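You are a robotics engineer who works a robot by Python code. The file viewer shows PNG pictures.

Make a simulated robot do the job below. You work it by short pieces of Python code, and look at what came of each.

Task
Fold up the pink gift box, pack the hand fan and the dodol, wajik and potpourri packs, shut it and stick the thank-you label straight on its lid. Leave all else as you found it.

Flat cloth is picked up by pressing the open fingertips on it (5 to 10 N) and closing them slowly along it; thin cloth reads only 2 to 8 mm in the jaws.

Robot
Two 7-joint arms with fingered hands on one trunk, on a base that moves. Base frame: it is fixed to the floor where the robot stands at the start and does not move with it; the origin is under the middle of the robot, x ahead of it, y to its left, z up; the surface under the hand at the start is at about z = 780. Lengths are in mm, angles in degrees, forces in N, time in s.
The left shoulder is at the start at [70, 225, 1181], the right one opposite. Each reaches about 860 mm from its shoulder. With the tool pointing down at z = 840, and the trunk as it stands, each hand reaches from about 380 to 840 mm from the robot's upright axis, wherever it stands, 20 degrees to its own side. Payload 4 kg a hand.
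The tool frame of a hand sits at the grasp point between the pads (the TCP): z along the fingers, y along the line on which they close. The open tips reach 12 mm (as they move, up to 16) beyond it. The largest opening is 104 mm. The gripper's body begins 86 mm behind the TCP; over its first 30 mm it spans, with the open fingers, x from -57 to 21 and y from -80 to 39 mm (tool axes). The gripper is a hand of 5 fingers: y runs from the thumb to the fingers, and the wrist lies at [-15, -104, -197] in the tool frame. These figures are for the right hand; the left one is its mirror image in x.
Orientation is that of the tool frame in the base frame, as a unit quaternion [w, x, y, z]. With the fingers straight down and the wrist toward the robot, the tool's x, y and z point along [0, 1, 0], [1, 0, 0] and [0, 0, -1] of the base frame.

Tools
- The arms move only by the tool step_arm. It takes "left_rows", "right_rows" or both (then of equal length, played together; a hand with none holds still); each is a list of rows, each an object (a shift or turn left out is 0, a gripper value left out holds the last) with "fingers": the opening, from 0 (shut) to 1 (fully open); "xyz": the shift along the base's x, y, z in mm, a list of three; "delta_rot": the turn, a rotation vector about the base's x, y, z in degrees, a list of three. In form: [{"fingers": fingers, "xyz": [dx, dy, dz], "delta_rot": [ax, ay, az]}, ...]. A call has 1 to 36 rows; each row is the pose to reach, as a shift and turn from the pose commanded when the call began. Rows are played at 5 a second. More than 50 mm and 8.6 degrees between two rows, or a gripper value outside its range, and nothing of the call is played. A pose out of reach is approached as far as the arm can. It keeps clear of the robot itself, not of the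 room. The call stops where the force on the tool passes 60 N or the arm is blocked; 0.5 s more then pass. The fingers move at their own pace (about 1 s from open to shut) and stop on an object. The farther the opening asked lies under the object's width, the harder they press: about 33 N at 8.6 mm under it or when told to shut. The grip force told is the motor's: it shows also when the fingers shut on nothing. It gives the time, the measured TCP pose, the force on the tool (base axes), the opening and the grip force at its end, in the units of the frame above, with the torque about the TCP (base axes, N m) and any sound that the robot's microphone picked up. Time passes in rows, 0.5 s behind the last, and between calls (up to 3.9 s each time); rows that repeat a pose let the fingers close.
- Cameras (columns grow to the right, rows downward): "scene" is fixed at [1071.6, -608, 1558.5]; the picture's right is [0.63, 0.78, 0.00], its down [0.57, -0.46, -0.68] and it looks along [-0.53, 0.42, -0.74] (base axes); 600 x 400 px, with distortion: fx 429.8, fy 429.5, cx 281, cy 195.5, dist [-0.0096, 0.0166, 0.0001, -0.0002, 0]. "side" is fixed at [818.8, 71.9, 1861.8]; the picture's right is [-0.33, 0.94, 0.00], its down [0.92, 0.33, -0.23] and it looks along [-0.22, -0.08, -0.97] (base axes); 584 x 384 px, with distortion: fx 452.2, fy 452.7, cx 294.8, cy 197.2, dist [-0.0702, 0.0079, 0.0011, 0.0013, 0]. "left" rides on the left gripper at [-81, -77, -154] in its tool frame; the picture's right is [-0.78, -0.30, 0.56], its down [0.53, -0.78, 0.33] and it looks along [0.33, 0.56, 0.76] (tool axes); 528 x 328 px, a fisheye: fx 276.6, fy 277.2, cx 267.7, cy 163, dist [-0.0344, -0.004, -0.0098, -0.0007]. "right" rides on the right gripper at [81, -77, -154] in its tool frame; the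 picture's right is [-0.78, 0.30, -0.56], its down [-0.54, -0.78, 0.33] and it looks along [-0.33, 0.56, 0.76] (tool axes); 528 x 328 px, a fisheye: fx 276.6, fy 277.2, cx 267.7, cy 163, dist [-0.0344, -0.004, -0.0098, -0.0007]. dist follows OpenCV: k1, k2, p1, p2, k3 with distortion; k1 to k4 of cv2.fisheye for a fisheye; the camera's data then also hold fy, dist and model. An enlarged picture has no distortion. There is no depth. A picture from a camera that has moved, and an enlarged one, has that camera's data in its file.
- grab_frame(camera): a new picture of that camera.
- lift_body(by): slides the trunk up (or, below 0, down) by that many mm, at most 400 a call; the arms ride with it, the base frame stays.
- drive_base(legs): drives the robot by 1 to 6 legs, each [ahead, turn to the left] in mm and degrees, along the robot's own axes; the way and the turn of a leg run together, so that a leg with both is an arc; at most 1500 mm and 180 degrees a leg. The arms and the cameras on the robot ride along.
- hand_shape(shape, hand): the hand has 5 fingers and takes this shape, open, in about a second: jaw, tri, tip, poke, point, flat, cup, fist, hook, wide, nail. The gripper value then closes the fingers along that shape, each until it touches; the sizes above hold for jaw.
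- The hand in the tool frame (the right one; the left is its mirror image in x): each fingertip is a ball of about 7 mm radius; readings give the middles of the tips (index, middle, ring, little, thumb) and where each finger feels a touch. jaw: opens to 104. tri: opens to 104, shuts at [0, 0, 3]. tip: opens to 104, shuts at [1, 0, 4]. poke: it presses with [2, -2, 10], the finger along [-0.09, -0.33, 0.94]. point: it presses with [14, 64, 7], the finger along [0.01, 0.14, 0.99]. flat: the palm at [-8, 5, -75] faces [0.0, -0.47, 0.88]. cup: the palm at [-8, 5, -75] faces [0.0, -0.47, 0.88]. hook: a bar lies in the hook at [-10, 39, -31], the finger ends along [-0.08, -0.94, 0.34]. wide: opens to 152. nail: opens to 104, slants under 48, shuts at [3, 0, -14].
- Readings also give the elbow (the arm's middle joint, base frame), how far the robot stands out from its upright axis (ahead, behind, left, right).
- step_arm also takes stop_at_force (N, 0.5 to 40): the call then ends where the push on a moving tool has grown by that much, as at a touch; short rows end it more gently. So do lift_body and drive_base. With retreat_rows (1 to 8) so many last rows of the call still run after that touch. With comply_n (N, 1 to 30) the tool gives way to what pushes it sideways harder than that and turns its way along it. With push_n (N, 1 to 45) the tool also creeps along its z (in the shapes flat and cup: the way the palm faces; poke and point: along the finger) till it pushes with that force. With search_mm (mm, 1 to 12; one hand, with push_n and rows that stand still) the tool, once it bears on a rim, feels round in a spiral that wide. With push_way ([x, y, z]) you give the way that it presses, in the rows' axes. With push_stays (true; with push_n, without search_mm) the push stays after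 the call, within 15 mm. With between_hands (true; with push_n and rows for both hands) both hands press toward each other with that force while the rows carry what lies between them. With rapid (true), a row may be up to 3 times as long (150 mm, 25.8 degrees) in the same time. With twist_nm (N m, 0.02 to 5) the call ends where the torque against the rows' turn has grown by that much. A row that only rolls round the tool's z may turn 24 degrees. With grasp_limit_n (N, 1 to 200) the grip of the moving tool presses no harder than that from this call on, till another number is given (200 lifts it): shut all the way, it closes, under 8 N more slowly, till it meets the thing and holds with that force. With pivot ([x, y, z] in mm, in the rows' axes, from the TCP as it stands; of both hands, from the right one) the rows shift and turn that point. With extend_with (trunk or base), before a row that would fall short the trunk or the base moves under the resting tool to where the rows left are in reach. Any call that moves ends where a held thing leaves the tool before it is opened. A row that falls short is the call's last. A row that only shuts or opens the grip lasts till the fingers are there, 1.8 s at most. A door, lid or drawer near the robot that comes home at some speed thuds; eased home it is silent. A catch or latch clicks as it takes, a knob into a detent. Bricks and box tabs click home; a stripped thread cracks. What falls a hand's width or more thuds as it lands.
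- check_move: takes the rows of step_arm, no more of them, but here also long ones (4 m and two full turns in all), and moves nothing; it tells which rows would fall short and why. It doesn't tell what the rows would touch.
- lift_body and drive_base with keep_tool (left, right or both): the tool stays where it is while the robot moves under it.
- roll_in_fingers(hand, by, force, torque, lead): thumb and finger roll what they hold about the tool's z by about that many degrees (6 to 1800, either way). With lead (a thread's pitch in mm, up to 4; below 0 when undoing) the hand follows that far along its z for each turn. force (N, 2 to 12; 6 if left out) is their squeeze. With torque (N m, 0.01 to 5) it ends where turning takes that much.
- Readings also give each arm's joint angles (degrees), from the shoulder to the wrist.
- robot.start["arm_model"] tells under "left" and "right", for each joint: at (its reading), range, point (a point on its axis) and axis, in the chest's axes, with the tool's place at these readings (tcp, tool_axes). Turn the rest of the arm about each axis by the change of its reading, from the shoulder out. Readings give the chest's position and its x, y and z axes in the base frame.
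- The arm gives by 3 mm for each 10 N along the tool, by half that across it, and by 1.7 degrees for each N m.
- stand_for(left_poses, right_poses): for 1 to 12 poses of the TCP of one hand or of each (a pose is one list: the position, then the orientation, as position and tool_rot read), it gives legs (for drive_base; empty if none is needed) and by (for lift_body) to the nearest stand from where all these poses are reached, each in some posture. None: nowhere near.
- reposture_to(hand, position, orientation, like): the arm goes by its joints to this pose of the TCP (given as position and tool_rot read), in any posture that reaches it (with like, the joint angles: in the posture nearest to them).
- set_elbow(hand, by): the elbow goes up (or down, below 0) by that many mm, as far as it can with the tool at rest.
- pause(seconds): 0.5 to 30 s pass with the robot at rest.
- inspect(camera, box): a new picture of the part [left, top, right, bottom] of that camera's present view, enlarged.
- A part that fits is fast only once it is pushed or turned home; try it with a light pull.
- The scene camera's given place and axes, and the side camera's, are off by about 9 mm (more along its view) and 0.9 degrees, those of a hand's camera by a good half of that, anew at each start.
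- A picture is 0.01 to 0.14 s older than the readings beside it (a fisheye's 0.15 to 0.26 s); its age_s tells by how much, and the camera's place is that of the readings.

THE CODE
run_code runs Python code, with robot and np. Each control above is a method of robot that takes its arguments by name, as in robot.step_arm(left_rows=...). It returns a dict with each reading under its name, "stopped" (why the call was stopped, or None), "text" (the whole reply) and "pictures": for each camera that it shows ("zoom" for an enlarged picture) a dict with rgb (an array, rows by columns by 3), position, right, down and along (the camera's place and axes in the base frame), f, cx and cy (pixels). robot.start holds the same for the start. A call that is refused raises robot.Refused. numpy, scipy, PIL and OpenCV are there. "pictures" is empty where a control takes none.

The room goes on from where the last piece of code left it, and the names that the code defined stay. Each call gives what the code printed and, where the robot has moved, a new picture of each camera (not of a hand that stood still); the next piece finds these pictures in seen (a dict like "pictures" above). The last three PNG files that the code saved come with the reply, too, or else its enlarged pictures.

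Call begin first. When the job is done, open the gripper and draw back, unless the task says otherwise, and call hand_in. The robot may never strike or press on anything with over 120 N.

Request:
begin()

```text
The code runs in /workdir/runs/start0.
t: 0.0
left_position: [551.9, 136.5, 1026.4]
left_tool_rot: [0.0, 0.707, 0.708, 0.0]
left_wrist_force: [-0.3, -0.5, -0.2]
left_moment: [-0.02, 0.01, 0.0]
left_grip_width: 103.7
left_gripper_force: 0.1
left_shape: jaw
left_fingertips: [[-5.7, 57.7, 3.3], [10.6, 58.8, 4.1], [28.5, 60.1, -0.1], [43.4, 56.9, -18.5], [0.0, -58.7, 1.6]]
left_joint angles: [49.5, 17.0, -28.0, 113.1, 23.0, -114.8, 35.5]
left_elbow: [324.1, 314.1, 988.2]
right_position: [443.8, -247.8, 985.0]
right_tool_rot: [0.0, 0.708, 0.706, 0.0]
right_wrist_force: [0.1, 1.3, 0.3]
right_moment: [-0.01, -0.02, 0.02]
right_grip_width: 103.4
right_gripper_force: 0.0
right_shape: jaw
right_fingertips: [[6.3, 58.1, 3.3], [-11.1, 59.2, 3.7], [-27.6, 58.8, -0.3], [-43.2, 57.3, -18.9], [0.5, -58.4, 1.7]]
right_joint angles: [48.0, 65.9, -42.7, 137.0, 52.0, -88.7, 59.0]
right_elbow: [190.1, -522.2, 1094.8]
trunk travel left (down, up): [-676.0, 264.0]
robot x, y, heading: [4.3, 0.2, 0.0]
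stands out: [628.0, 270.0, 383.0, 595.0]
chest position: [0.5, 0.0, 1180.8]
chest axes: [[1.0, 0.0, -0.0002], [0.0, 1.0, 0.0001], [0.0002, -0.0001, 1.0]]
at 0 s; pictures: scene, right, left, side
```

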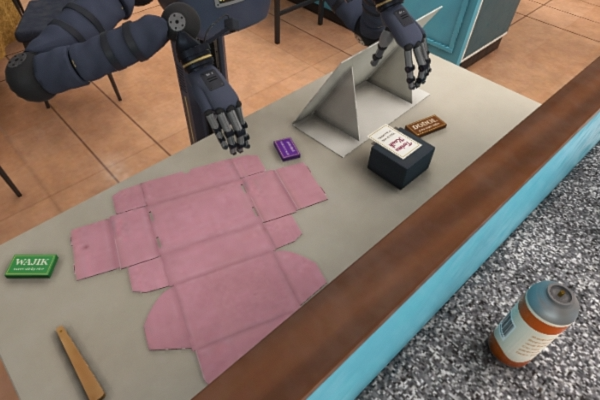

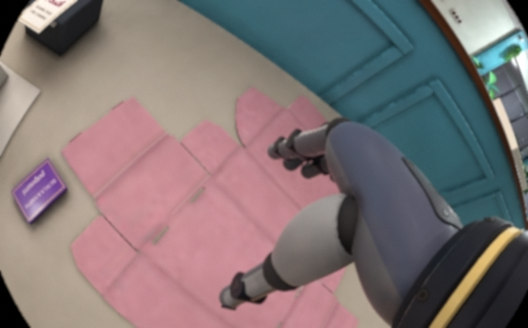

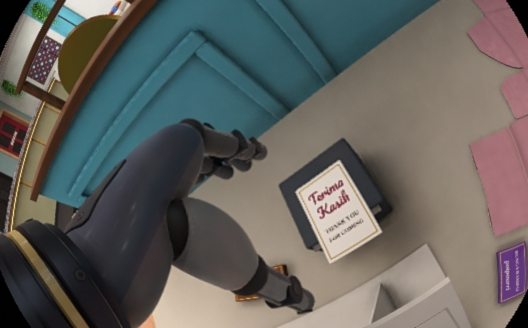

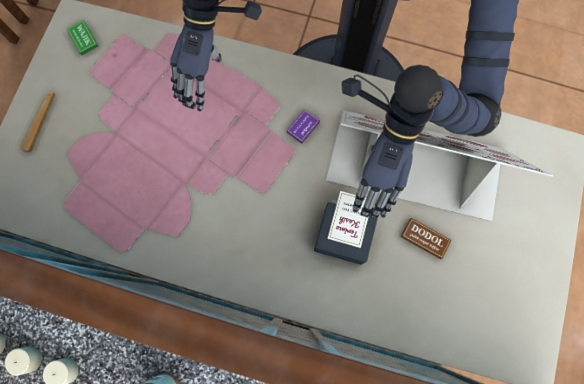

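```python
import numpy as np, cv2, json
from PIL import Image
print(robot.start.keys())
for k,v in robot.start['pictures'].items():
    print(k, {a:(b if a!='rgb' else b.shape) for a,b in v.items()})
print(robot.start['arm_model'])
r=robot.inspect(camera='side', box=[40,10,320,270])
print(r['text'])
print({a:(b if a!='rgb' else b.shape) for a,b in r['pictures']['zoom'].items()})
r2=robot.inspect(camera='scene', box=[50,130,350,400])
r3=robot.inspect(camera='scene', box=[260,0,480,200])
```

```text
dict_keys(['stopped', 'text', 't', 'left_position', 'left_tool_rot', 'left_wrist_force', 'left_moment', 'left_grip_width', 'left_gripper_force', 'left_shape', 'left_fingertips', 'left_joint angles', 'left_elbow', 'right_position', 'right_tool_rot', 'right_wrist_force', 'right_moment', 'right_grip_width', 'right_gripper_force', 'right_shape', 'right_fingertips', 'right_joint angles', 'right_elbow', 'trunk travel left (down, up)', 'robot x, y, heading', 'stands out', 'chest position', 'chest axes', 'pictures', 'arm_model'])
scene {'position': array([1071.6, -608. , 1558.5]), 'right': array([0.626 , 0.7798, 0.    ]), 'down': array([ 0.5739, -0.4607, -0.6771]), 'along': array([-0.528 ,  0.4239, -0.7359]), 'f': 429.8, 'cx': 281.0, 'cy': 195.5, 'fy': 429.5, 'dist': array([-0.0096,  0.0166,  0.0001, -0.0002,  0.    ]), 'model': 'radial', 'age_s': 0.059, 'rgb': (400, 600, 3)}
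right {'position': array([ 367.8, -167.8, 1138.2]), 'right': array([ 0.2964, -0.7761,  0.5565]), 'down': array([-0.7776, -0.5345, -0.3312]), 'along': array([ 0.5545, -0.3346, -0.7619]), 'f': 276.6, 'cx': 267.7, 'cy': 163.0, 'fy': 277.2, 'dist': array([-0.0344, -0.004 , -0.0098, -0.0007]), 'model': 'fisheye', 'age_s': 0.243, 'rgb': (328, 528, 3)}
left {'position': array([ 474.8,   54.8, 1179.7]), 'right': array([-0.2964, -0.7753, -0.5577]), 'down': array([-0.7763,  0.5358, -0.3321]), 'along': array([ 0.5563,  0.3345, -0.7607]), 'f': 276.6, 'cx': 267.7, 'cy': 163.0, 'fy': 277.2, 'dist': array([-0.0344, -0.004 , -0.0098, -0.0007]), 'model': 'fisheye', 'age_s': 0.236, 'rgb': (328, 528, 3)}
side {'position': array([ 818.8,   71.9, 1861.8]), 'right': array([-0.3346,  0.9424,  0.    ]), 'down': array([ 0.9163,  0.3253, -0.2338]), 'along': array([-0.2203, -0.0782, -0.9723]), 'f': 452.2, 'cx': 294.8, 'cy': 197.2, 'fy': 452.7, 'dist': array([-0.0702,  0.0079,  0.0011,  0.0013,  0.    ]), 'model': 'radial', 'age_s': 0.041, 'rgb': (384, 584, 3)}
{'left': {'at': [49.53, 17.02, -27.98, 113.11, 22.97, -114.8, 35.53], 'range': [[-66.0, 170.0], [-23.0, 147.0], [-147.0, 147.0], [2.0, 144.0], [-164.0, 164.0], [-115.0, 115.0], [-172.0, 172.0]], 'point': [[69.8, 155.1, 0.1], [69.8, 225.1, 0.1], [141.8, 254.1, -61.4], [323.4, 312.7, -193.1], [375.6, 262.3, -122.6], [446.8, 151.1, 41.8], [479.9, 151.1, -2.1]], 'axis': [[0.0, -1.0, 0.0001], [0.6489, 0.0001, 0.7609], [-0.7275, -0.2927, 0.6205], [-0.1077, -0.8444, -0.5247], [-0.3376, 0.5275, -0.7796], [-0.4641, -0.8138, -0.3497], [-0.6019, 0.0001, 0.7986]], 'slides': [False, False, False, False, False, False, False], 'tcp': [551.2, 136.1, -155.4], 'tool_axes': [[0.0, 1.0, 0.0], [1.0, 0.0, 0.0], [0.0, 0.0, -1.0]]}, 'right': {'at': [48.03, 65.86, -42.67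, 137.01, 52.04, -88.65, 58.99], 'range': [[-66.0, 170.0], [-23.0, 147.0], [-147.0, 147.0], [2.0, 144.0], [-164.0, 164.0], [-115.0, 115.0], [-172.0, 172.0]], 'point': [[69.8, -154.9, 0.1], [69.8, -224.9, 0.1], [99.9, -315.2, -27.0], [189.2, -520.5, -87.4], [249.5, -443.9, -60.4], [339.4, -263.4, 0.9], [372.5, -263.4, -43.0]], 'axis': [[0.0, -1.0, 0.0001], [-0.6686, -0.0001, -0.7436], [0.3041, -0.9126, -0.2733], [-0.0459, -0.3006, 0.9526], [0.4263, 0.8565, 0.2908], [0.6841, -0.5156, 0.5159], [0.6017, -0.0009, -0.7987]], 'slides': [False, False, False, False, False, False, False], 'tcp': [443.8, -248.6, -196.3], 'tool_axes': [[0.0009, 1.0, -0.0004], [1.0, -0.0009, -0.0002], [-0.0002, -0.0004, -1.0]]}}
1.43 times; it has an f, cx and cy of its own
{'position': array([ 818.8,   71.9, 1861.8]), 'right': array([-0.3346,  0.9424,  0.    ]), 'down': array([ 0.9163,  0.3253, -0.2338]), 'along': array([-0.2203, -0.0782, -0.9723]), 'f': 647.3, 'cx': 453.2, 'cy': 278.3, 'age_s': 0.041, 'rgb': (385, 584, 3)}
at 0 s; pictures: 002_zoom.png, 003_zoom.png, 004_zoom.png
```

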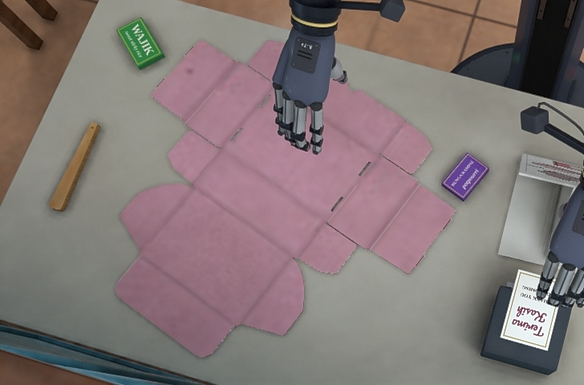

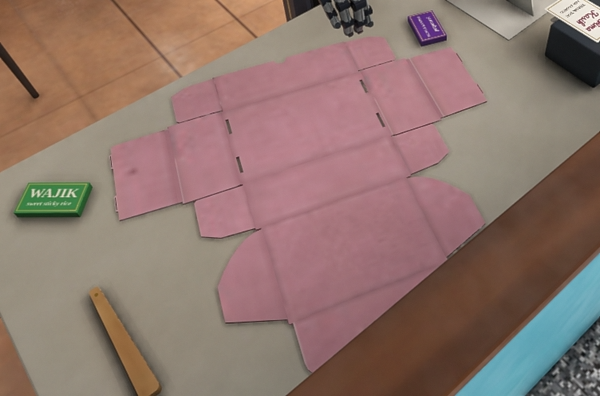

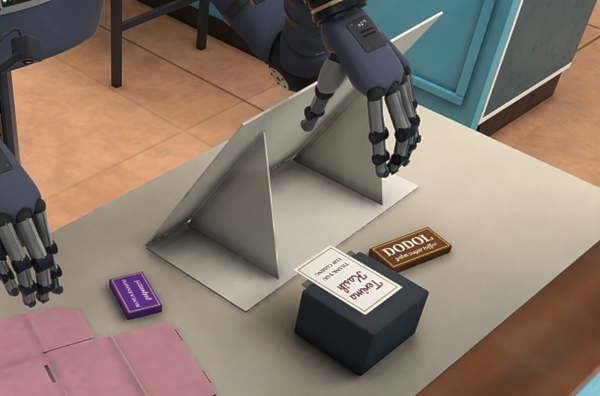

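```python
from scipy.spatial.transform import Rotation as Rot
def rays(pic, uv):
    uv=np.atleast_2d(np.array(uv,float))
    K=np.array([[pic['f'],0,pic['cx']],[0,pic.get('fy',pic['f']),pic['cy']],[0,0,1]])
    m=pic.get('model')
    if m=='fisheye':
        n=cv2.fisheye.undistortPoints(uv.reshape(-1,1,2),K,np.array(pic['dist'],float)).reshape(-1,2)
    elif m=='radial':
        n=cv2.undistortPoints(uv.reshape(-1,1,2),K,np.array(pic['dist'],float)).reshape(-1,2)
    else:
        n=(uv-[K[0,2],K[1,2]])/[K[0,0],K[1,1]]
    d=n[:,:1]*pic['right']+n[:,1:]*pic['down']+pic['along']
    return d/np.linalg.norm(d,axis=1,keepdims=True)
def onz(pic,uv,z=780):
    d=rays(pic,uv); p=np.array(pic['position'])
    return p+d*((z-p[2])/d[:,2])[:,None]
def proj(pic,P):
    P=np.atleast_2d(np.array(P,float))-pic['position']
    c=np.stack([P@pic['right'],P@pic['down'],P@pic['along']],1)
    K=np.array([[pic['f'],0,pic['cx']],[0,pic.get('fy',pic['f']),pic['cy']],[0,0,1]])
    m=pic.get('model')
    if m=='fisheye':
        r=np.hypot(c[:,0],c[:,1]); th=np.arctan2(r,c[:,2]); k=pic['dist']
        td=th*(1+k[0]*th**2+k[1]*th**4+k[2]*th**6+k[3]*th**8)
        n=c[:,:2]*(td/np.maximum(r,1e-9))[:,None]
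    else:
        n=c[:,:2]/c[:,2:]
        if m=='radial':
            k=pic['dist']; r2=(n**2).sum(1); rad=1+k[0]*r2+k[1]*r2**2+k[4]*r2**3
            x,y=n[:,0],n[:,1]
            n=np.stack([x*rad+2*k[2]*x*y+k[3]*(r2+2*x*x), y*rad+k[2]*(r2+2*y*y)+2*k[3]*x*y],1)
    return n*[K[0,0],K[1,1]]+[K[0,2],K[1,2]]
def tri(pairs):
    A=np.zeros((3,3));b=np.zeros(3)
    for pic,uv in pairs:
        d=rays(pic,uv)[0];M=np.eye(3)-np.outer(d,d);A+=M;b+=M@pic['position']
    X=np.linalg.solve(A,b)
    res=[np.linalg.norm(np.cross(X-pic['position'],rays(pic,uv)[0])) for pic,uv in pairs]
    return X,np.round(res,1)
def ortho(pic,x0,x1,y0,y1,z=780,s=1.5,grid=50,name=None):
    # top view: up = +x, left = +y
    H=int((x1-x0)*s);W=int((y1-y0)*s)
    xs=x1-(np.arange(H)+.5)/s; ys=y1-(np.arange(W)+.5)/s
    X,Y=np.meshgrid(xs,ys,indexing='ij')
    uv=proj(pic,np.stack([X.ravel(),Y.ravel(),np.full(X.size,z)],1)).astype(np.float32)
    im=cv2.remap(pic['rgb'],uv[:,0].reshape(H,W),uv[:,1].reshape(H,W),cv2.INTER_CUBIC)
    im=np.ascontiguousarray(im)
    if grid:
        ov=im.copy()
        for x in range(int(np.ceil(x0/grid))*grid,int(x1)+1,grid):
            r=int((x1-x)*s);cv2.line(ov,(0,r),(W,r),(255,255,0),1);cv2.putText(im,str(x),(2,r-2),0,0.4,(0,0,255),1);cv2.putText(ov,str(x),(2,r-2),0,0.4,(0,0,255),1)
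        for y in range(int(np.ceil(y0/grid))*grid,int(y1)+1,grid):
            c=int((y1-y)*s);cv2.line(ov,(c,0),(c,H),(255,255,0),1);cv2.putText(im,str(y),(c+2,12),0,0.4,(0,0,255),1);cv2.putText(ov,str(y),(c+2,12),0,0.4,(0,0,255),1)
        im=cv2.addWeighted(im,0.75,ov,0.25,0)
    if name: Image.fromarray(im).save(name)
    return im
P0=robot.start['pictures']
ortho(P0['side'],250,950,-750,650,s=1.0,name='o1.png')
ortho(P0['scene'],250,950,-750,650,s=1.0,name='o2.png')
z=robot.inspect(camera='side', box=[320,90,570,240])['pictures']['zoom']
Image.fromarray(z['rgb']).resize((1168,770),Image.BICUBIC).save('z.png')
```

```text
at 0 s; pictures: o1.png, o2.png, z.png
```

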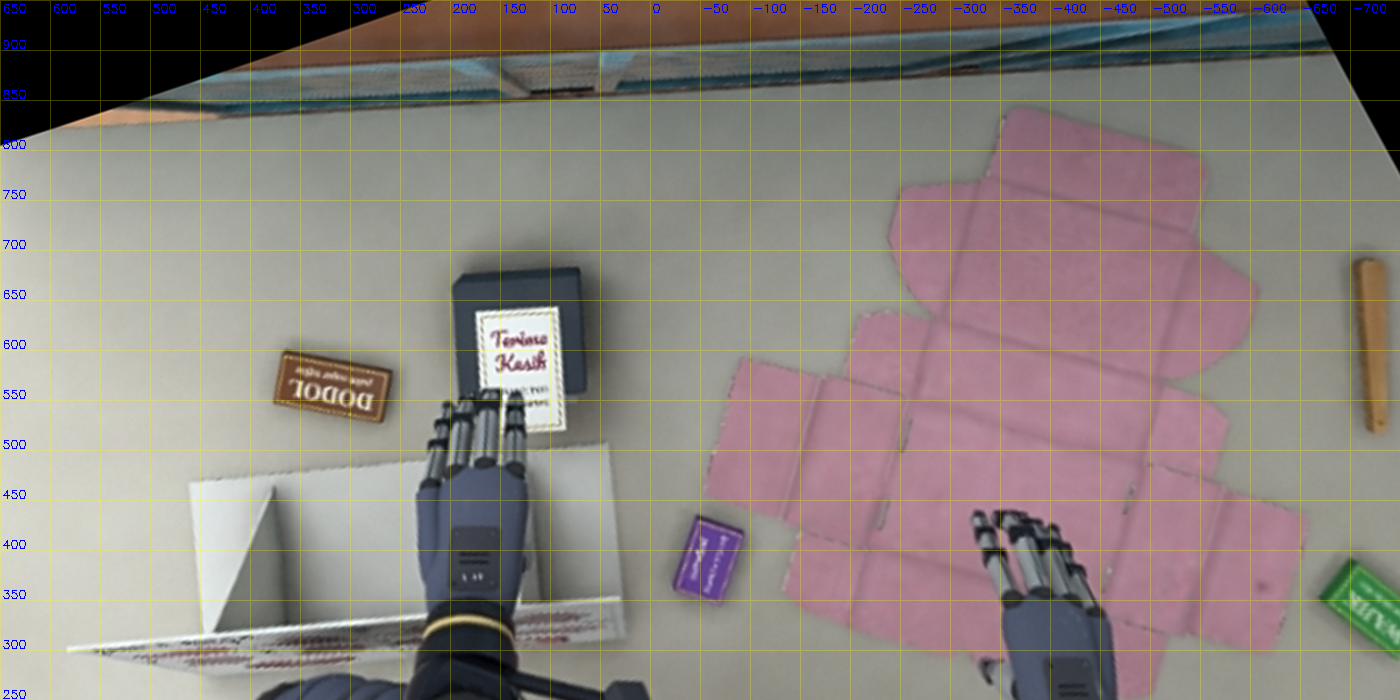

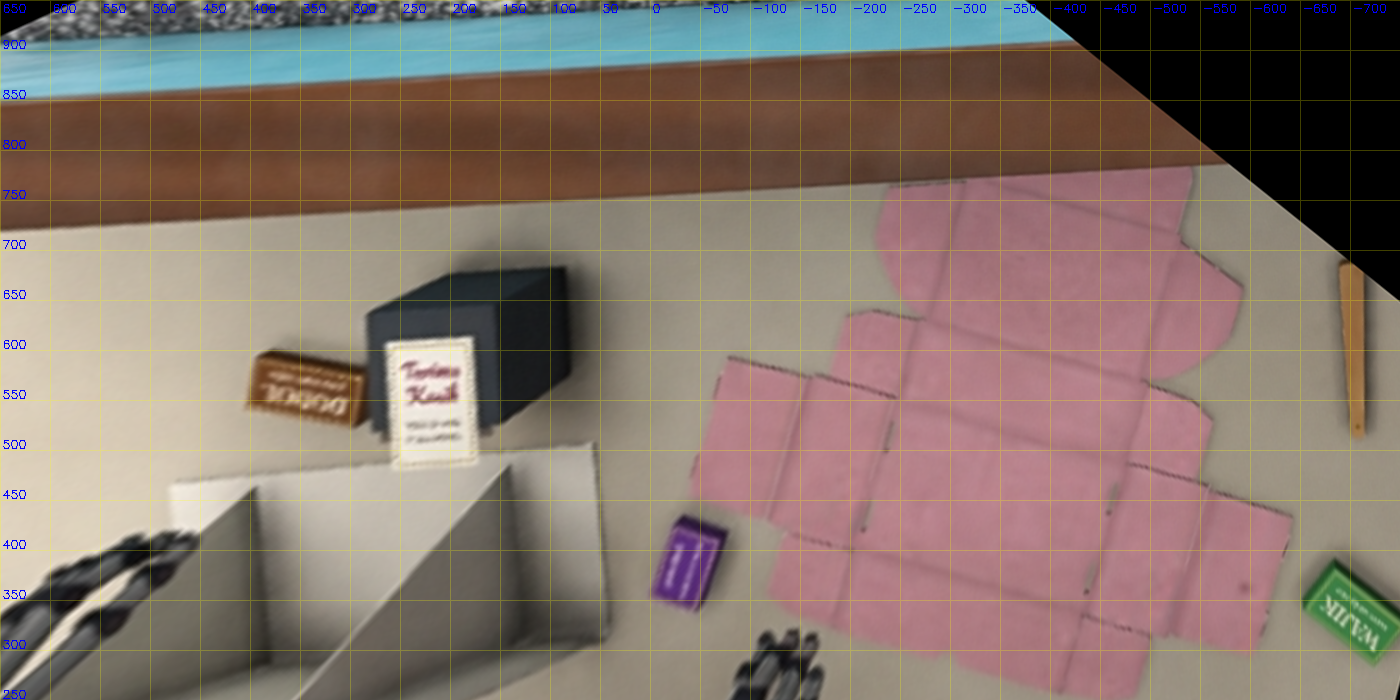

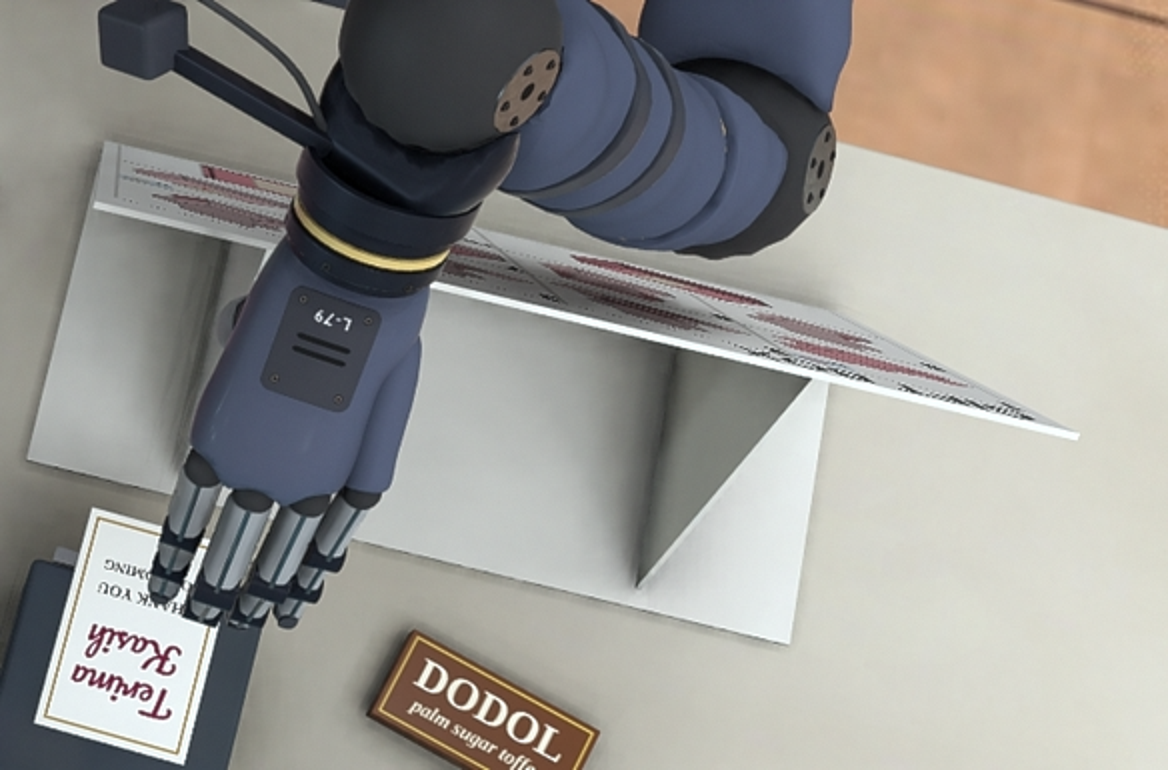

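```python
sc,sd=P0['scene'],P0['side']
print('card top far',tri([(sc,(442,7)),(sd,(551,175))]))
print('card base near-right',tri([(sc,(293,124)),(sd,(343,111))]))
print('card base far-right',tri([(sc,(343,157)),(sd,(326,180))]))
print('card base far-left',tri([(sc,(429,93)),(sd,(492,220))]))
print('label',tri([(sc,(368,136)),(sd,(339,191))]),tri([(sc,(403,158)),(sd,(329,239))]),tri([(sc,(422,145)),(sd,(361,247))]))
# table corners
print(onz(sd,[(74,0),(250,55),(583,134),(0,122),(548,383),(583,170)]))
print(onz(sc,[(0,244),(420,45),(541,102),(0,350),(22,399)]))
z=robot.inspect(camera='left', box=[250,130,450,300])['pictures']['zoom']
Image.fromarray(z['rgb']).resize((1056,656),Image.BICUBIC).save('z.png')
z=robot.inspect(camera='right', box=[50,80,330,320])['pictures']['zoom']
Image.fromarray(z['rgb']).resize((1056,656),Image.BICUBIC).save('z2.png')
```

```text
card top far (array([ 436.26215228,  452.97451873, 1052.74687005]), array([5.1, 5.1]))
card base near-right (array([328.39744783,  28.27876309, 798.92364322]), array([3.8, 3.8]))
card base far-right (array([513.99687663,  45.22741332, 794.21511954]), array([3.7, 3.7]))
card base far-left (array([473.62055806, 455.67819987, 797.65642125]), array([2.5, 2.5]))
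label (array([551.33084869,  83.5035952 , 870.12237099]), array([4.6, 4.6])) (array([658.7320018 ,  95.83487368, 863.45172666]), array([1.7, 1.7])) (array([654.12884716, 169.31226149, 862.89652269]), array([4.1, 4.1]))
[[ 239.32099705 -803.2189676   780.        ]
 [ 243.98876337 -260.06483431  780.        ]
 [ 159.75248041  639.71060367  780.        ]
 [ 641.99298398 -823.34462855  780.        ]
 [ 792.79653269  681.48647828  780.        ]
 [ 258.10776958  657.54666361  780.        ]]
[[ 235.31286755 -740.50041883  780.        ]
 [ 248.77701407  701.63707196  780.        ]
 [ 709.17611884  711.17011476  780.        ]
 [ 490.73108491 -807.87106537  780.        ]
 [ 605.01176318 -802.44268043  780.        ]]
at 0 s; pictures: z.png, z2.png
```

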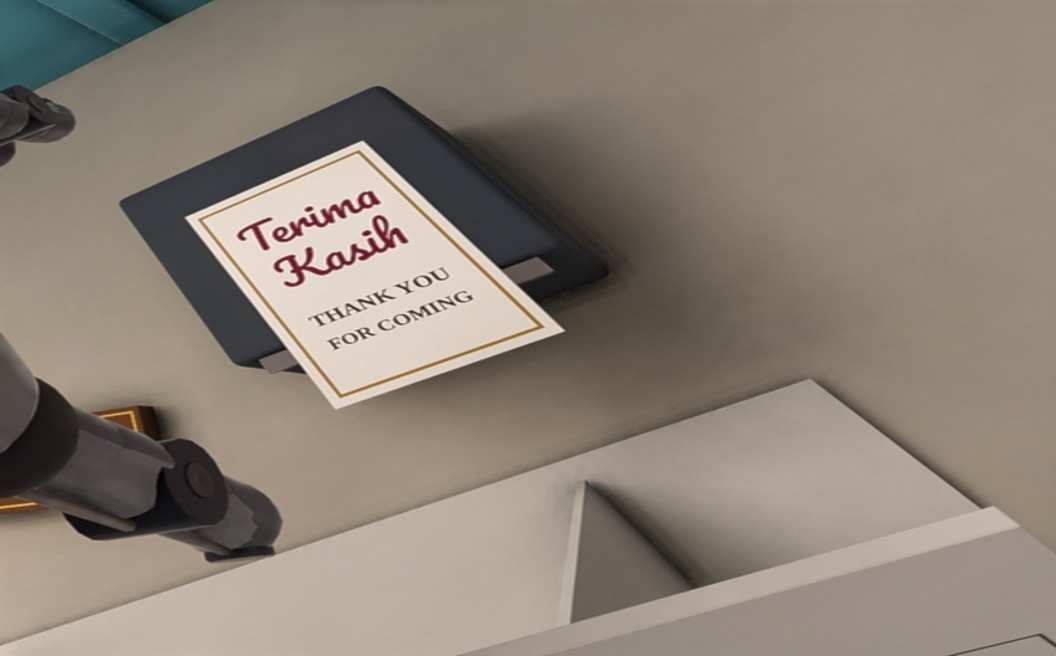

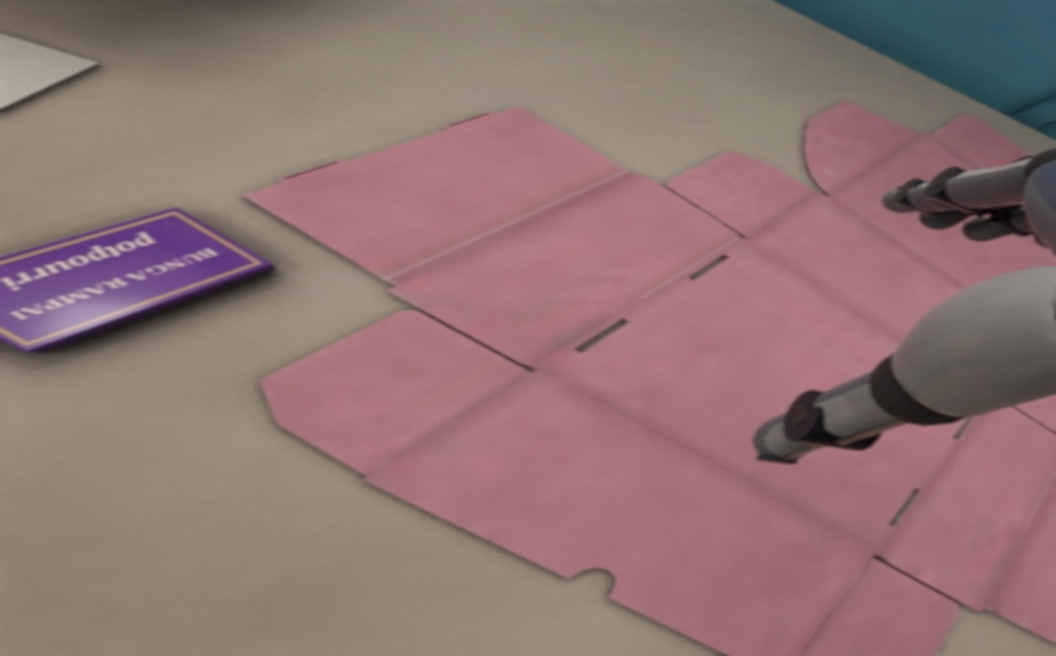

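```python
r=robot.lift_body(by=160)
print(r['text'])
r=robot.drive_base(legs=[[-300,0]])
print(r['text'])
```

```text
t: 2.5
left_position: [552.7, 136.7, 1185.4]
left_tool_rot: [-0.001, 0.707, 0.708, -0.001]
left_wrist_force: [0.0, 0.5, 0.5]
left_moment: [0.0, 0.04, 0.0]
left_grip_width: 103.7
left_gripper_force: 0.1
left_shape: jaw
left_fingertips: [[-5.7, 57.7, 3.3], [10.6, 58.8, 4.1], [28.5, 60.1, -0.1], [43.4, 56.9, -18.5], [0.0, -58.7, 1.6]]
left_joint angles: [49.8, 17.0, -27.9, 113.0, 23.1, -115.0, 35.5]
left_elbow: [326.0, 315.2, 1146.8]
right_position: [443.7, -248.0, 1144.5]
right_tool_rot: [-0.001, 0.708, 0.706, -0.001]
right_wrist_force: [0.5, 0.5, -0.9]
right_moment: [-0.04, 0.05, -0.01]
right_grip_width: 103.4
right_gripper_force: 0.0
right_shape: jaw
right_fingertips: [[6.3, 58.1, 3.3], [-11.1, 59.2, 3.7], [-27.6, 58.8, -0.3], [-43.2, 57.3, -18.9], [0.5, -58.4, 1.7]]
right_joint angles: [48.5, 65.8, -42.7, 136.9, 52.3, -88.9, 59.0]
right_elbow: [187.8, -521.4, 1252.3]
trunk travel left (down, up): [-836.0, 104.0]
robot x, y, heading: [4.3, 0.2, 0.0]
stands out: [628.0, 270.0, 383.0, 595.0]
chest position: [0.0, -1.1, 1337.5]
chest axes: [[1.0, 0.0, -0.0006], [0.0, 1.0, 0.0002], [0.0006, -0.0002, 1.0]]
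t: 4.7
left_position: [255.4, 137.0, 1183.9]
left_tool_rot: [-0.001, 0.706, 0.708, -0.001]
left_wrist_force: [0.8, -0.5, -0.4]
left_moment: [0.0, 0.02, -0.02]
left_grip_width: 103.7
left_gripper_force: 0.0
left_shape: jaw
left_fingertips: [[-5.7, 57.7, 3.3], [10.6, 58.8, 4.1], [28.5, 60.1, -0.1], [43.4, 56.9, -18.5], [0.0, -58.7, 1.6]]
left_joint angles: [49.9, 17.0, -27.9, 113.0, 23.1, -115.0, 35.5]
left_elbow: [22.9, 311.3, 1149.3]
right_position: [146.9, -247.5, 1143.0]
right_tool_rot: [-0.001, 0.706, 0.708, -0.002]
right_wrist_force: [0.2, -0.1, 0.1]
right_moment: [0.0, 0.01, -0.03]
right_grip_width: 103.4
right_gripper_force: 0.0
right_shape: jaw
right_fingertips: [[6.3, 58.1, 3.3], [-11.1, 59.2, 3.7], [-27.6, 58.8, -0.3], [-43.2, 57.3, -18.9], [0.5, -58.4, 1.7]]
right_joint angles: [48.5, 65.8, -42.7, 137.0, 52.4, -88.9, 59.0]
right_elbow: [-105.9, -521.5, 1253.0]
trunk travel left (down, up): [-834.0, 106.0]
robot x, y, heading: [-299.3, 0.4, 0.0]
stands out: [630.0, 270.0, 383.0, 595.0]
chest position: [-296.0, -0.9, 1338.7]
chest axes: [[1.0, 0.0032, -0.0022], [-0.0032, 1.0, 0.0001], [0.0022, -0.0001, 1.0]]
at 5 s; pictures: scene, right, left, side
```

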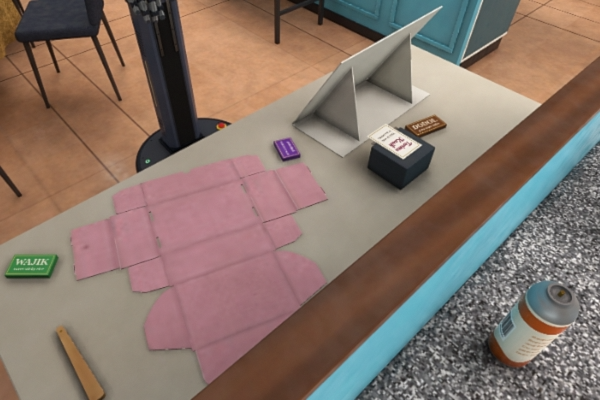

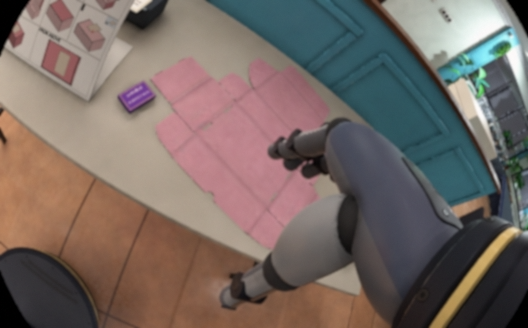

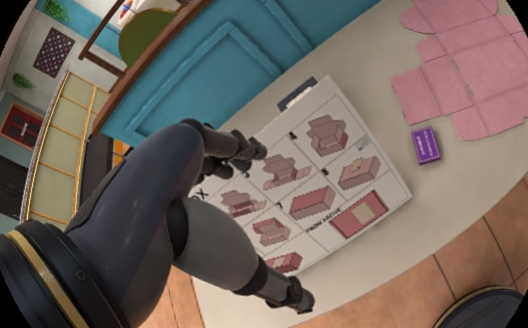

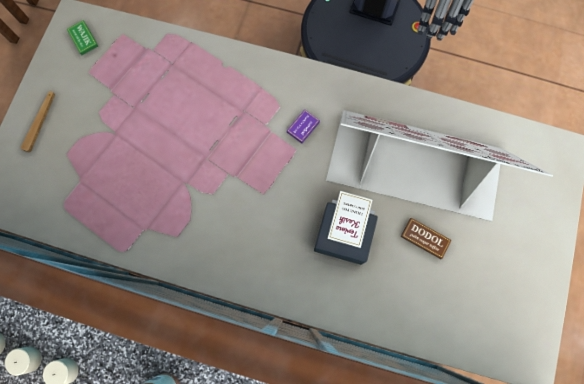

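```python
S={'r':r}
def Rq(q): return Rot.from_quat([q[1],q[2],q[3],q[0]])
def qR(R): q=R.as_quat(); return [float(q[3]),float(q[0]),float(q[1]),float(q[2])]
def pose(h,r=None):
    r=r or S['r']; return np.array(r[h+'_position'],float),Rq(r[h+'_tool_rot'])
CMD={h:pose(h) for h in('left','right')}
R0=Rot.from_matrix(np.array([[0,1,0],[1,0,0],[0,0,-1]]).T)
def Rz(a): return Rot.from_euler('z',a,degrees=True)
def Ry(a): return Rot.from_euler('y',a,degrees=True)
def Rx(a): return Rot.from_euler('x',a,degrees=True)
def brief(r,hs=('left','right')):
    S['r']=r
    s='t %.1f stopped=%s'%(r['t'],r['stopped'])
    for h in hs:
        s+='\n %s p=%s q=%s F=%s M=%s w=%s gf=%s\n   j=%s el=%s'%(h,r[h+'_position'],r[h+'_tool_rot'],r[h+'_wrist_force'],r[h+'_moment'],r[h+'_grip_width'],r[h+'_gripper_force'],r[h+'_joint angles'],r[h+'_elbow'])
    known=('t:','left_position','left_tool_rot','left_wrist_force','left_moment','left_grip_width','left_gripper_force','left_shape','left_fingertips','left_joint','left_elbow','right_position','right_tool_rot','right_wrist_force','right_moment','right_grip_width','right_gripper_force','right_shape','right_fingertips','right_joint','right_elbow','trunk travel','robot x','stands out','chest ')
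    for l in r['text'].split('\n'):
        if not l.startswith(known): s+='\n  * '+l
    print(s)
def interp(p0,Ra,p1,Rb,n):
    rv=(Rb*Ra.inv()).as_rotvec()
    return [(p0+(p1-p0)*(i+1)/n, Rot.from_rotvec(rv*(i+1)/n)*Ra) for i in range(n)]
def nsteps(p0,Ra,p1,Rb,mm,deg):
    return max(1,int(np.ceil(max(np.linalg.norm(p1-p0)/mm,np.degrees((Rb*Ra.inv()).magnitude())/deg))))
def mkrows(h,poses,fingers=None):
    p0,Ra=pose(h); rows=[]
    for i,(p,R) in enumerate(poses):
        row={'xyz':[float(v) for v in (p-p0)],'delta_rot':[float(v) for v in np.degrees((R*Ra.inv()).as_rotvec())]}
        if fingers is not None:
            f=fingers[i] if hasattr(fingers,'__len__') else fingers
            if f is not None: row['fingers']=float(f)
        rows.append(row)
    return rows
def go(h,p=None,R=None,mm=35,deg=7,fingers=None,hold=0,quiet=False,**kw):
    p0,Ra=pose(h); p=p0 if p is None else np.array(p,float); R=Ra if R is None else R
    n=nsteps(p0,Ra,p,R,mm,deg)
    ps=interp(p0,Ra,p,R,n); ps+= [ps[-1]]*hold
    r=robot.step_arm(**{h+'_rows':mkrows(h,ps,fingers)},**kw)
    S['r']=r
    if not quiet: brief(r,(h,))
    return r
def zoom(cam,box,name=None,scale=2):
    z=robot.inspect(camera=cam,box=[int(b) for b in box])['pictures']['zoom']
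    if name:
        im=Image.fromarray(z['rgb']); im.resize((int(im.width*scale),int(im.height*scale)),Image.BICUBIC).save(name)
    return z
P1={k:seen[k] for k in seen}
ZS0=zoom('side',[50,20,310,260]); ZC0=zoom('scene',[60,140,340,395])
print(robot.check_move(left_rows=mkrows('left',[(np.array([200,330,1130.]),Rz(15)*R0)]))['text'])
print(robot.check_move(left_rows=mkrows('left',[(np.array([250,330,1150.]),Rz(20)*Ry(-20)*R0)]))['text'])
```

```text
every row is in reach
left fingertips at the last pose, as now bent (base frame): [[254.0, 340.0, 1129.0], [251.0, 357.0, 1128.0], [247.0, 374.0, 1132.0], [241.0, 387.0, 1151.0], [140.0, 316.0, 1129.0]]
every row is in reach
left fingertips at the last pose, as now bent (base frame): [[301.0, 344.0, 1169.0], [296.0, 361.0, 1168.0], [290.0, 376.0, 1172.0], [276.0, 387.0, 1189.0], [195.0, 312.0, 1129.0]]
at 5 s; pictures: scene, side, 011_zoom.png, 012_zoom.png
```

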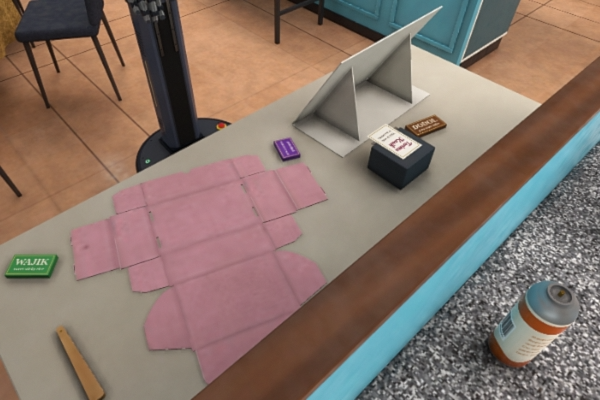

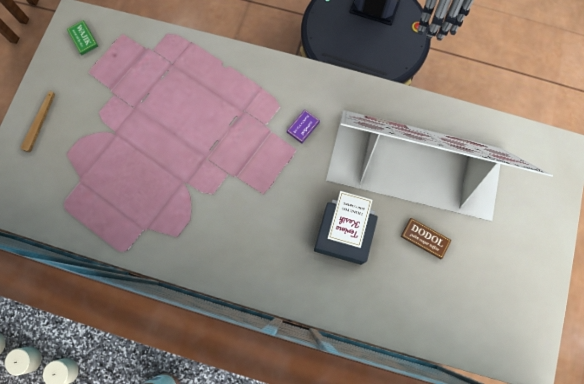

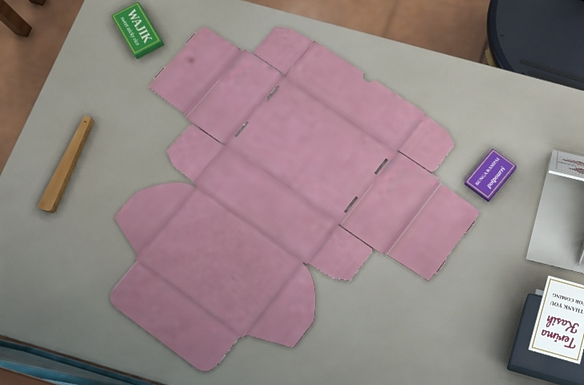

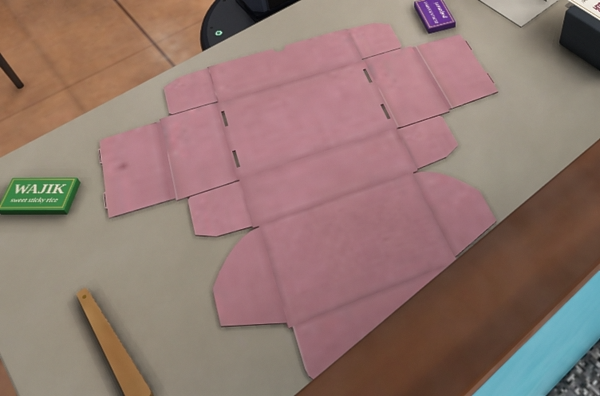

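```python
r=go('left',[230,430,1110],Rz(0)*R0)
pic=r['pictures']['left']
print(proj(pic,[[436,453,1050],[470,35,1050],[310,28,790],[280,450,790]]))
```

```text
t 7.0 stopped=None
 left p=[227.1, 431.8, 1112.6] q=[0.001, 0.707, 0.708, -0.001] F=[0.0, 0.5, 0.4] M=[-0.01, -0.03, 0.01] w=103.7 gf=0.0
   j=[19.0, 57.7, -0.7, 106.0, 54.3, -80.4, 14.1] el=[-156.6, 503.3, 1180.5]
  * left joints allow a turn about the tool's z of: [180.0, -160.0]
Traceback (most recent call last):
  File "code6", line 2, in <module>
    pic=r['pictures']['left']
        ~~~~~~~~~~~~~^^^^^^^^
KeyError: 'left'
at 7 s; pictures: scene, left, side
```

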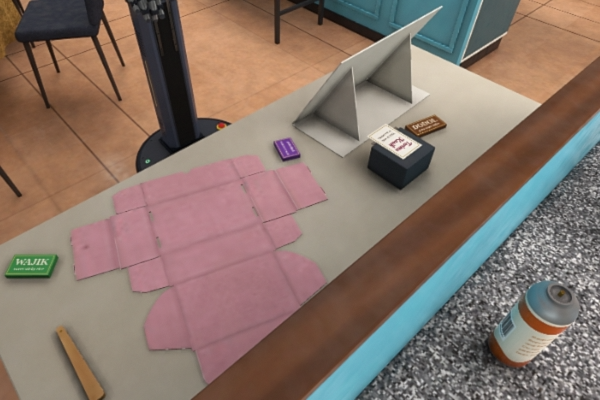

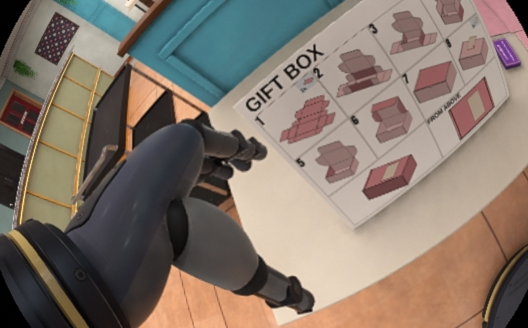

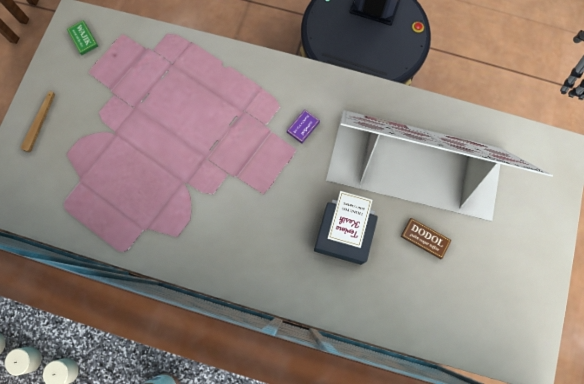

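```python
def plane_view(pic,O,U,V,w,h,s=3,name=None):
    # O top-left, U right unit, V down unit
    W=int(w*s);H=int(h*s)
    a,b=np.meshgrid((np.arange(W)+.5)/s,(np.arange(H)+.5)/s)
    P=np.array(O)+a.reshape(-1,1)*np.array(U)+b.reshape(-1,1)*np.array(V)
    uv=proj(pic,P).astype(np.float32)
    im=cv2.remap(pic['rgb'],uv[:,0].reshape(H,W),uv[:,1].reshape(H,W),cv2.INTER_CUBIC)
    if name: Image.fromarray(im).save(name)
    return im
def grab(cam): return robot.grab_frame(camera=cam)['pictures'][cam]
L1=P1['left'];L2=seen['left']
print(tri([(L1,(328,76)),(sd,(341,124))]), tri([(L2,(234,106)),(sd,(551,175))]), tri([(L1,(411,198)),(sd,(343,111))]))
print(onz(L2,[(355,229)],783), onz(L1,[(411,198)],783))
z1=zoom('left',[270,30,410,150],'z1.png')
z2=zoom('left',[300,100,440,220],'z2.png')
z3=zoom('left',[380,0,510,150],'z3.png')
```

```text
(array([ 463.68962358,   45.27288604, 1038.71556704]), array([3.7, 3.7])) (array([ 423.62118468,  462.62771205, 1038.951681  ]), array([4.3, 4.3])) (array([313.66327767,  31.04127718, 775.05345945]), array([5.6, 5.6]))
[[271.77516543 448.33178691 783.        ]] [[311.64713706  36.89447456 783.        ]]
at 7 s; pictures: z1.png, z2.png, z3.png
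```

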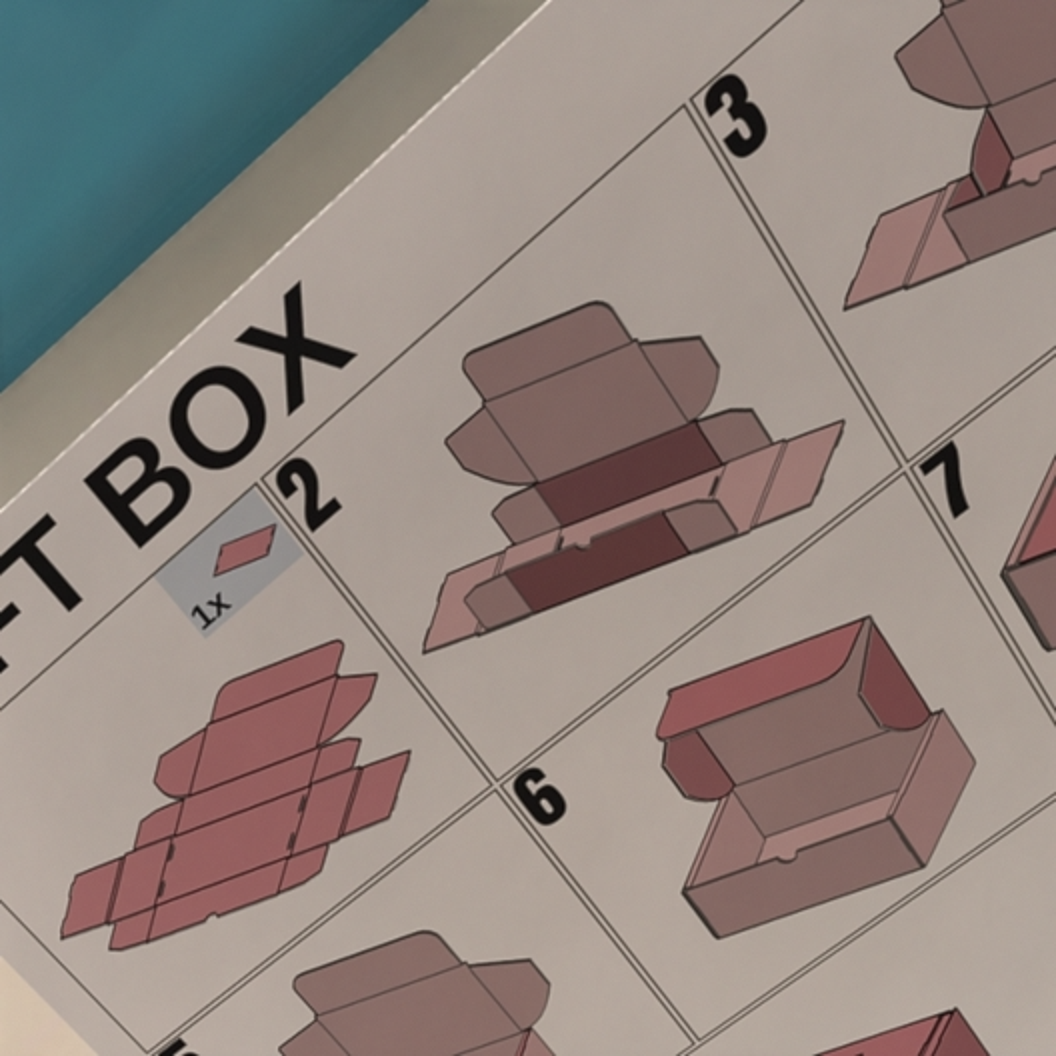

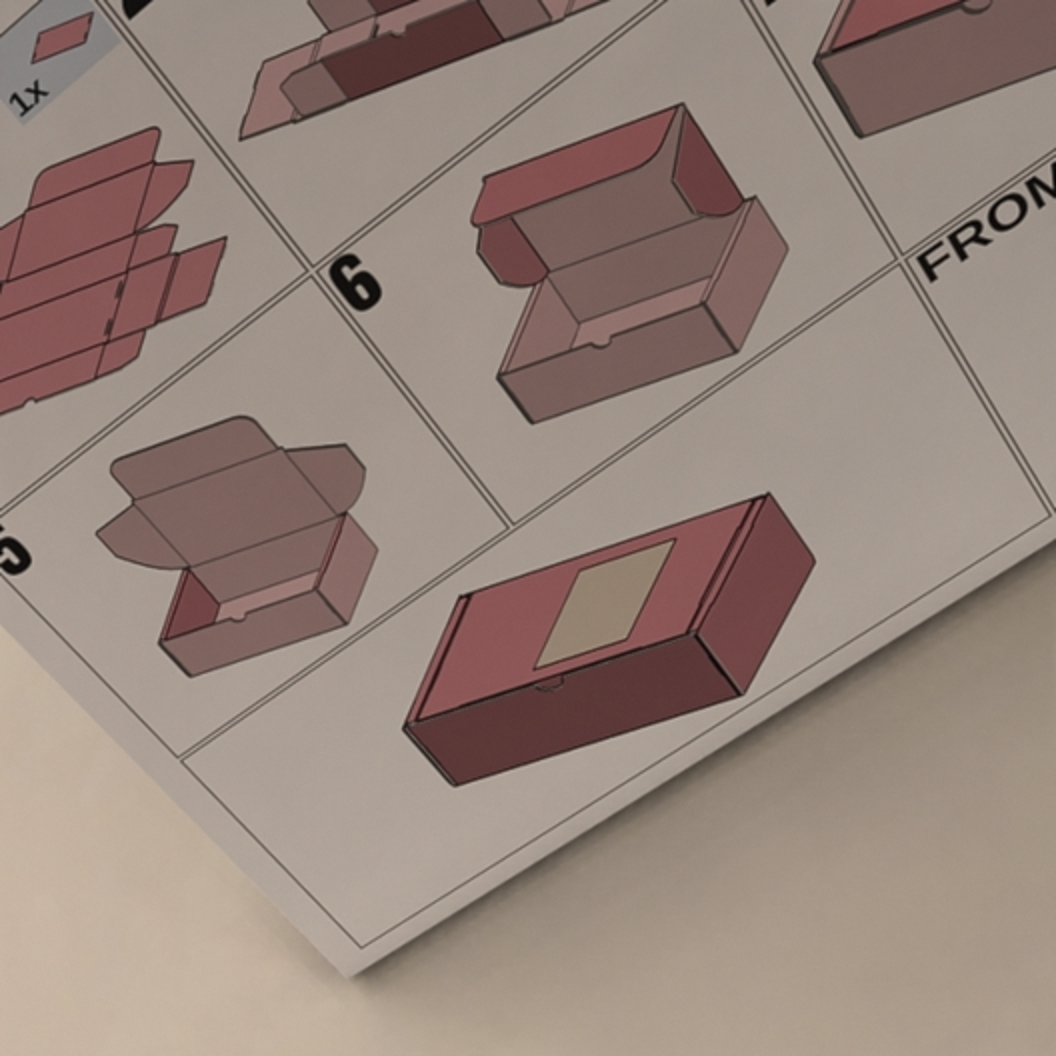

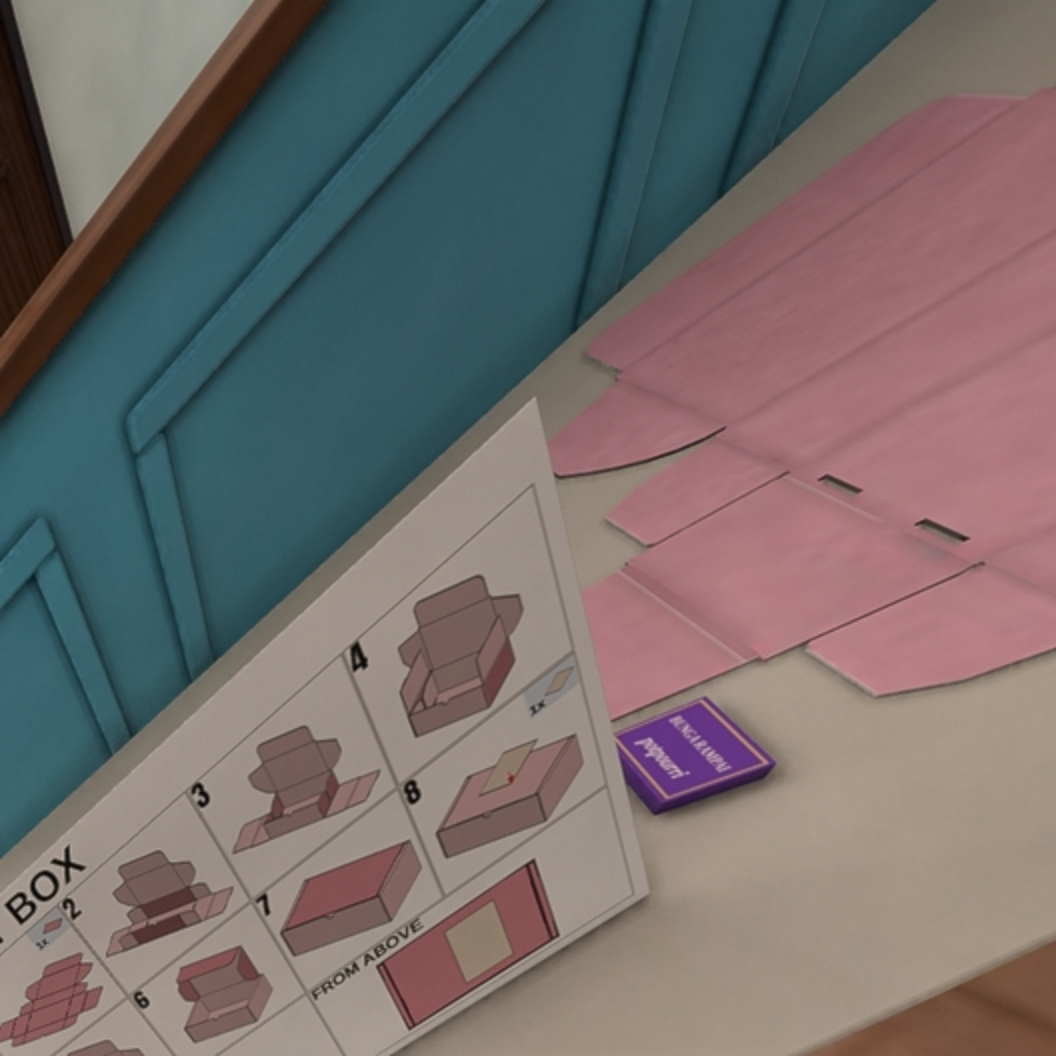

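```python
TL=np.array([423.6,462.6,1039]);TR=np.array([463.7,45.3,1039]);BL=np.array([271.8,448.3,783])
U=(TR-TL)/np.linalg.norm(TR-TL);V=(BL-TL);V-=U*(V@U);V/=np.linalg.norm(V)
za=zoom('left',[400,60,500,160]); zb=zoom('left',[390,0,490,90]); 
plane_view(za,TL+U*200+V*160,U,V,230,150,s=4,name='z1.png')
plane_view(z3,TL+U*200+V*20,U,V,230,200,s=4,name='z2.png')
plane_view(z2,TL+V*110,U,V,230,200,s=4,name='z3.png')
```

```text
at 7 s; pictures: z1.png, z2.png, z3.png
```

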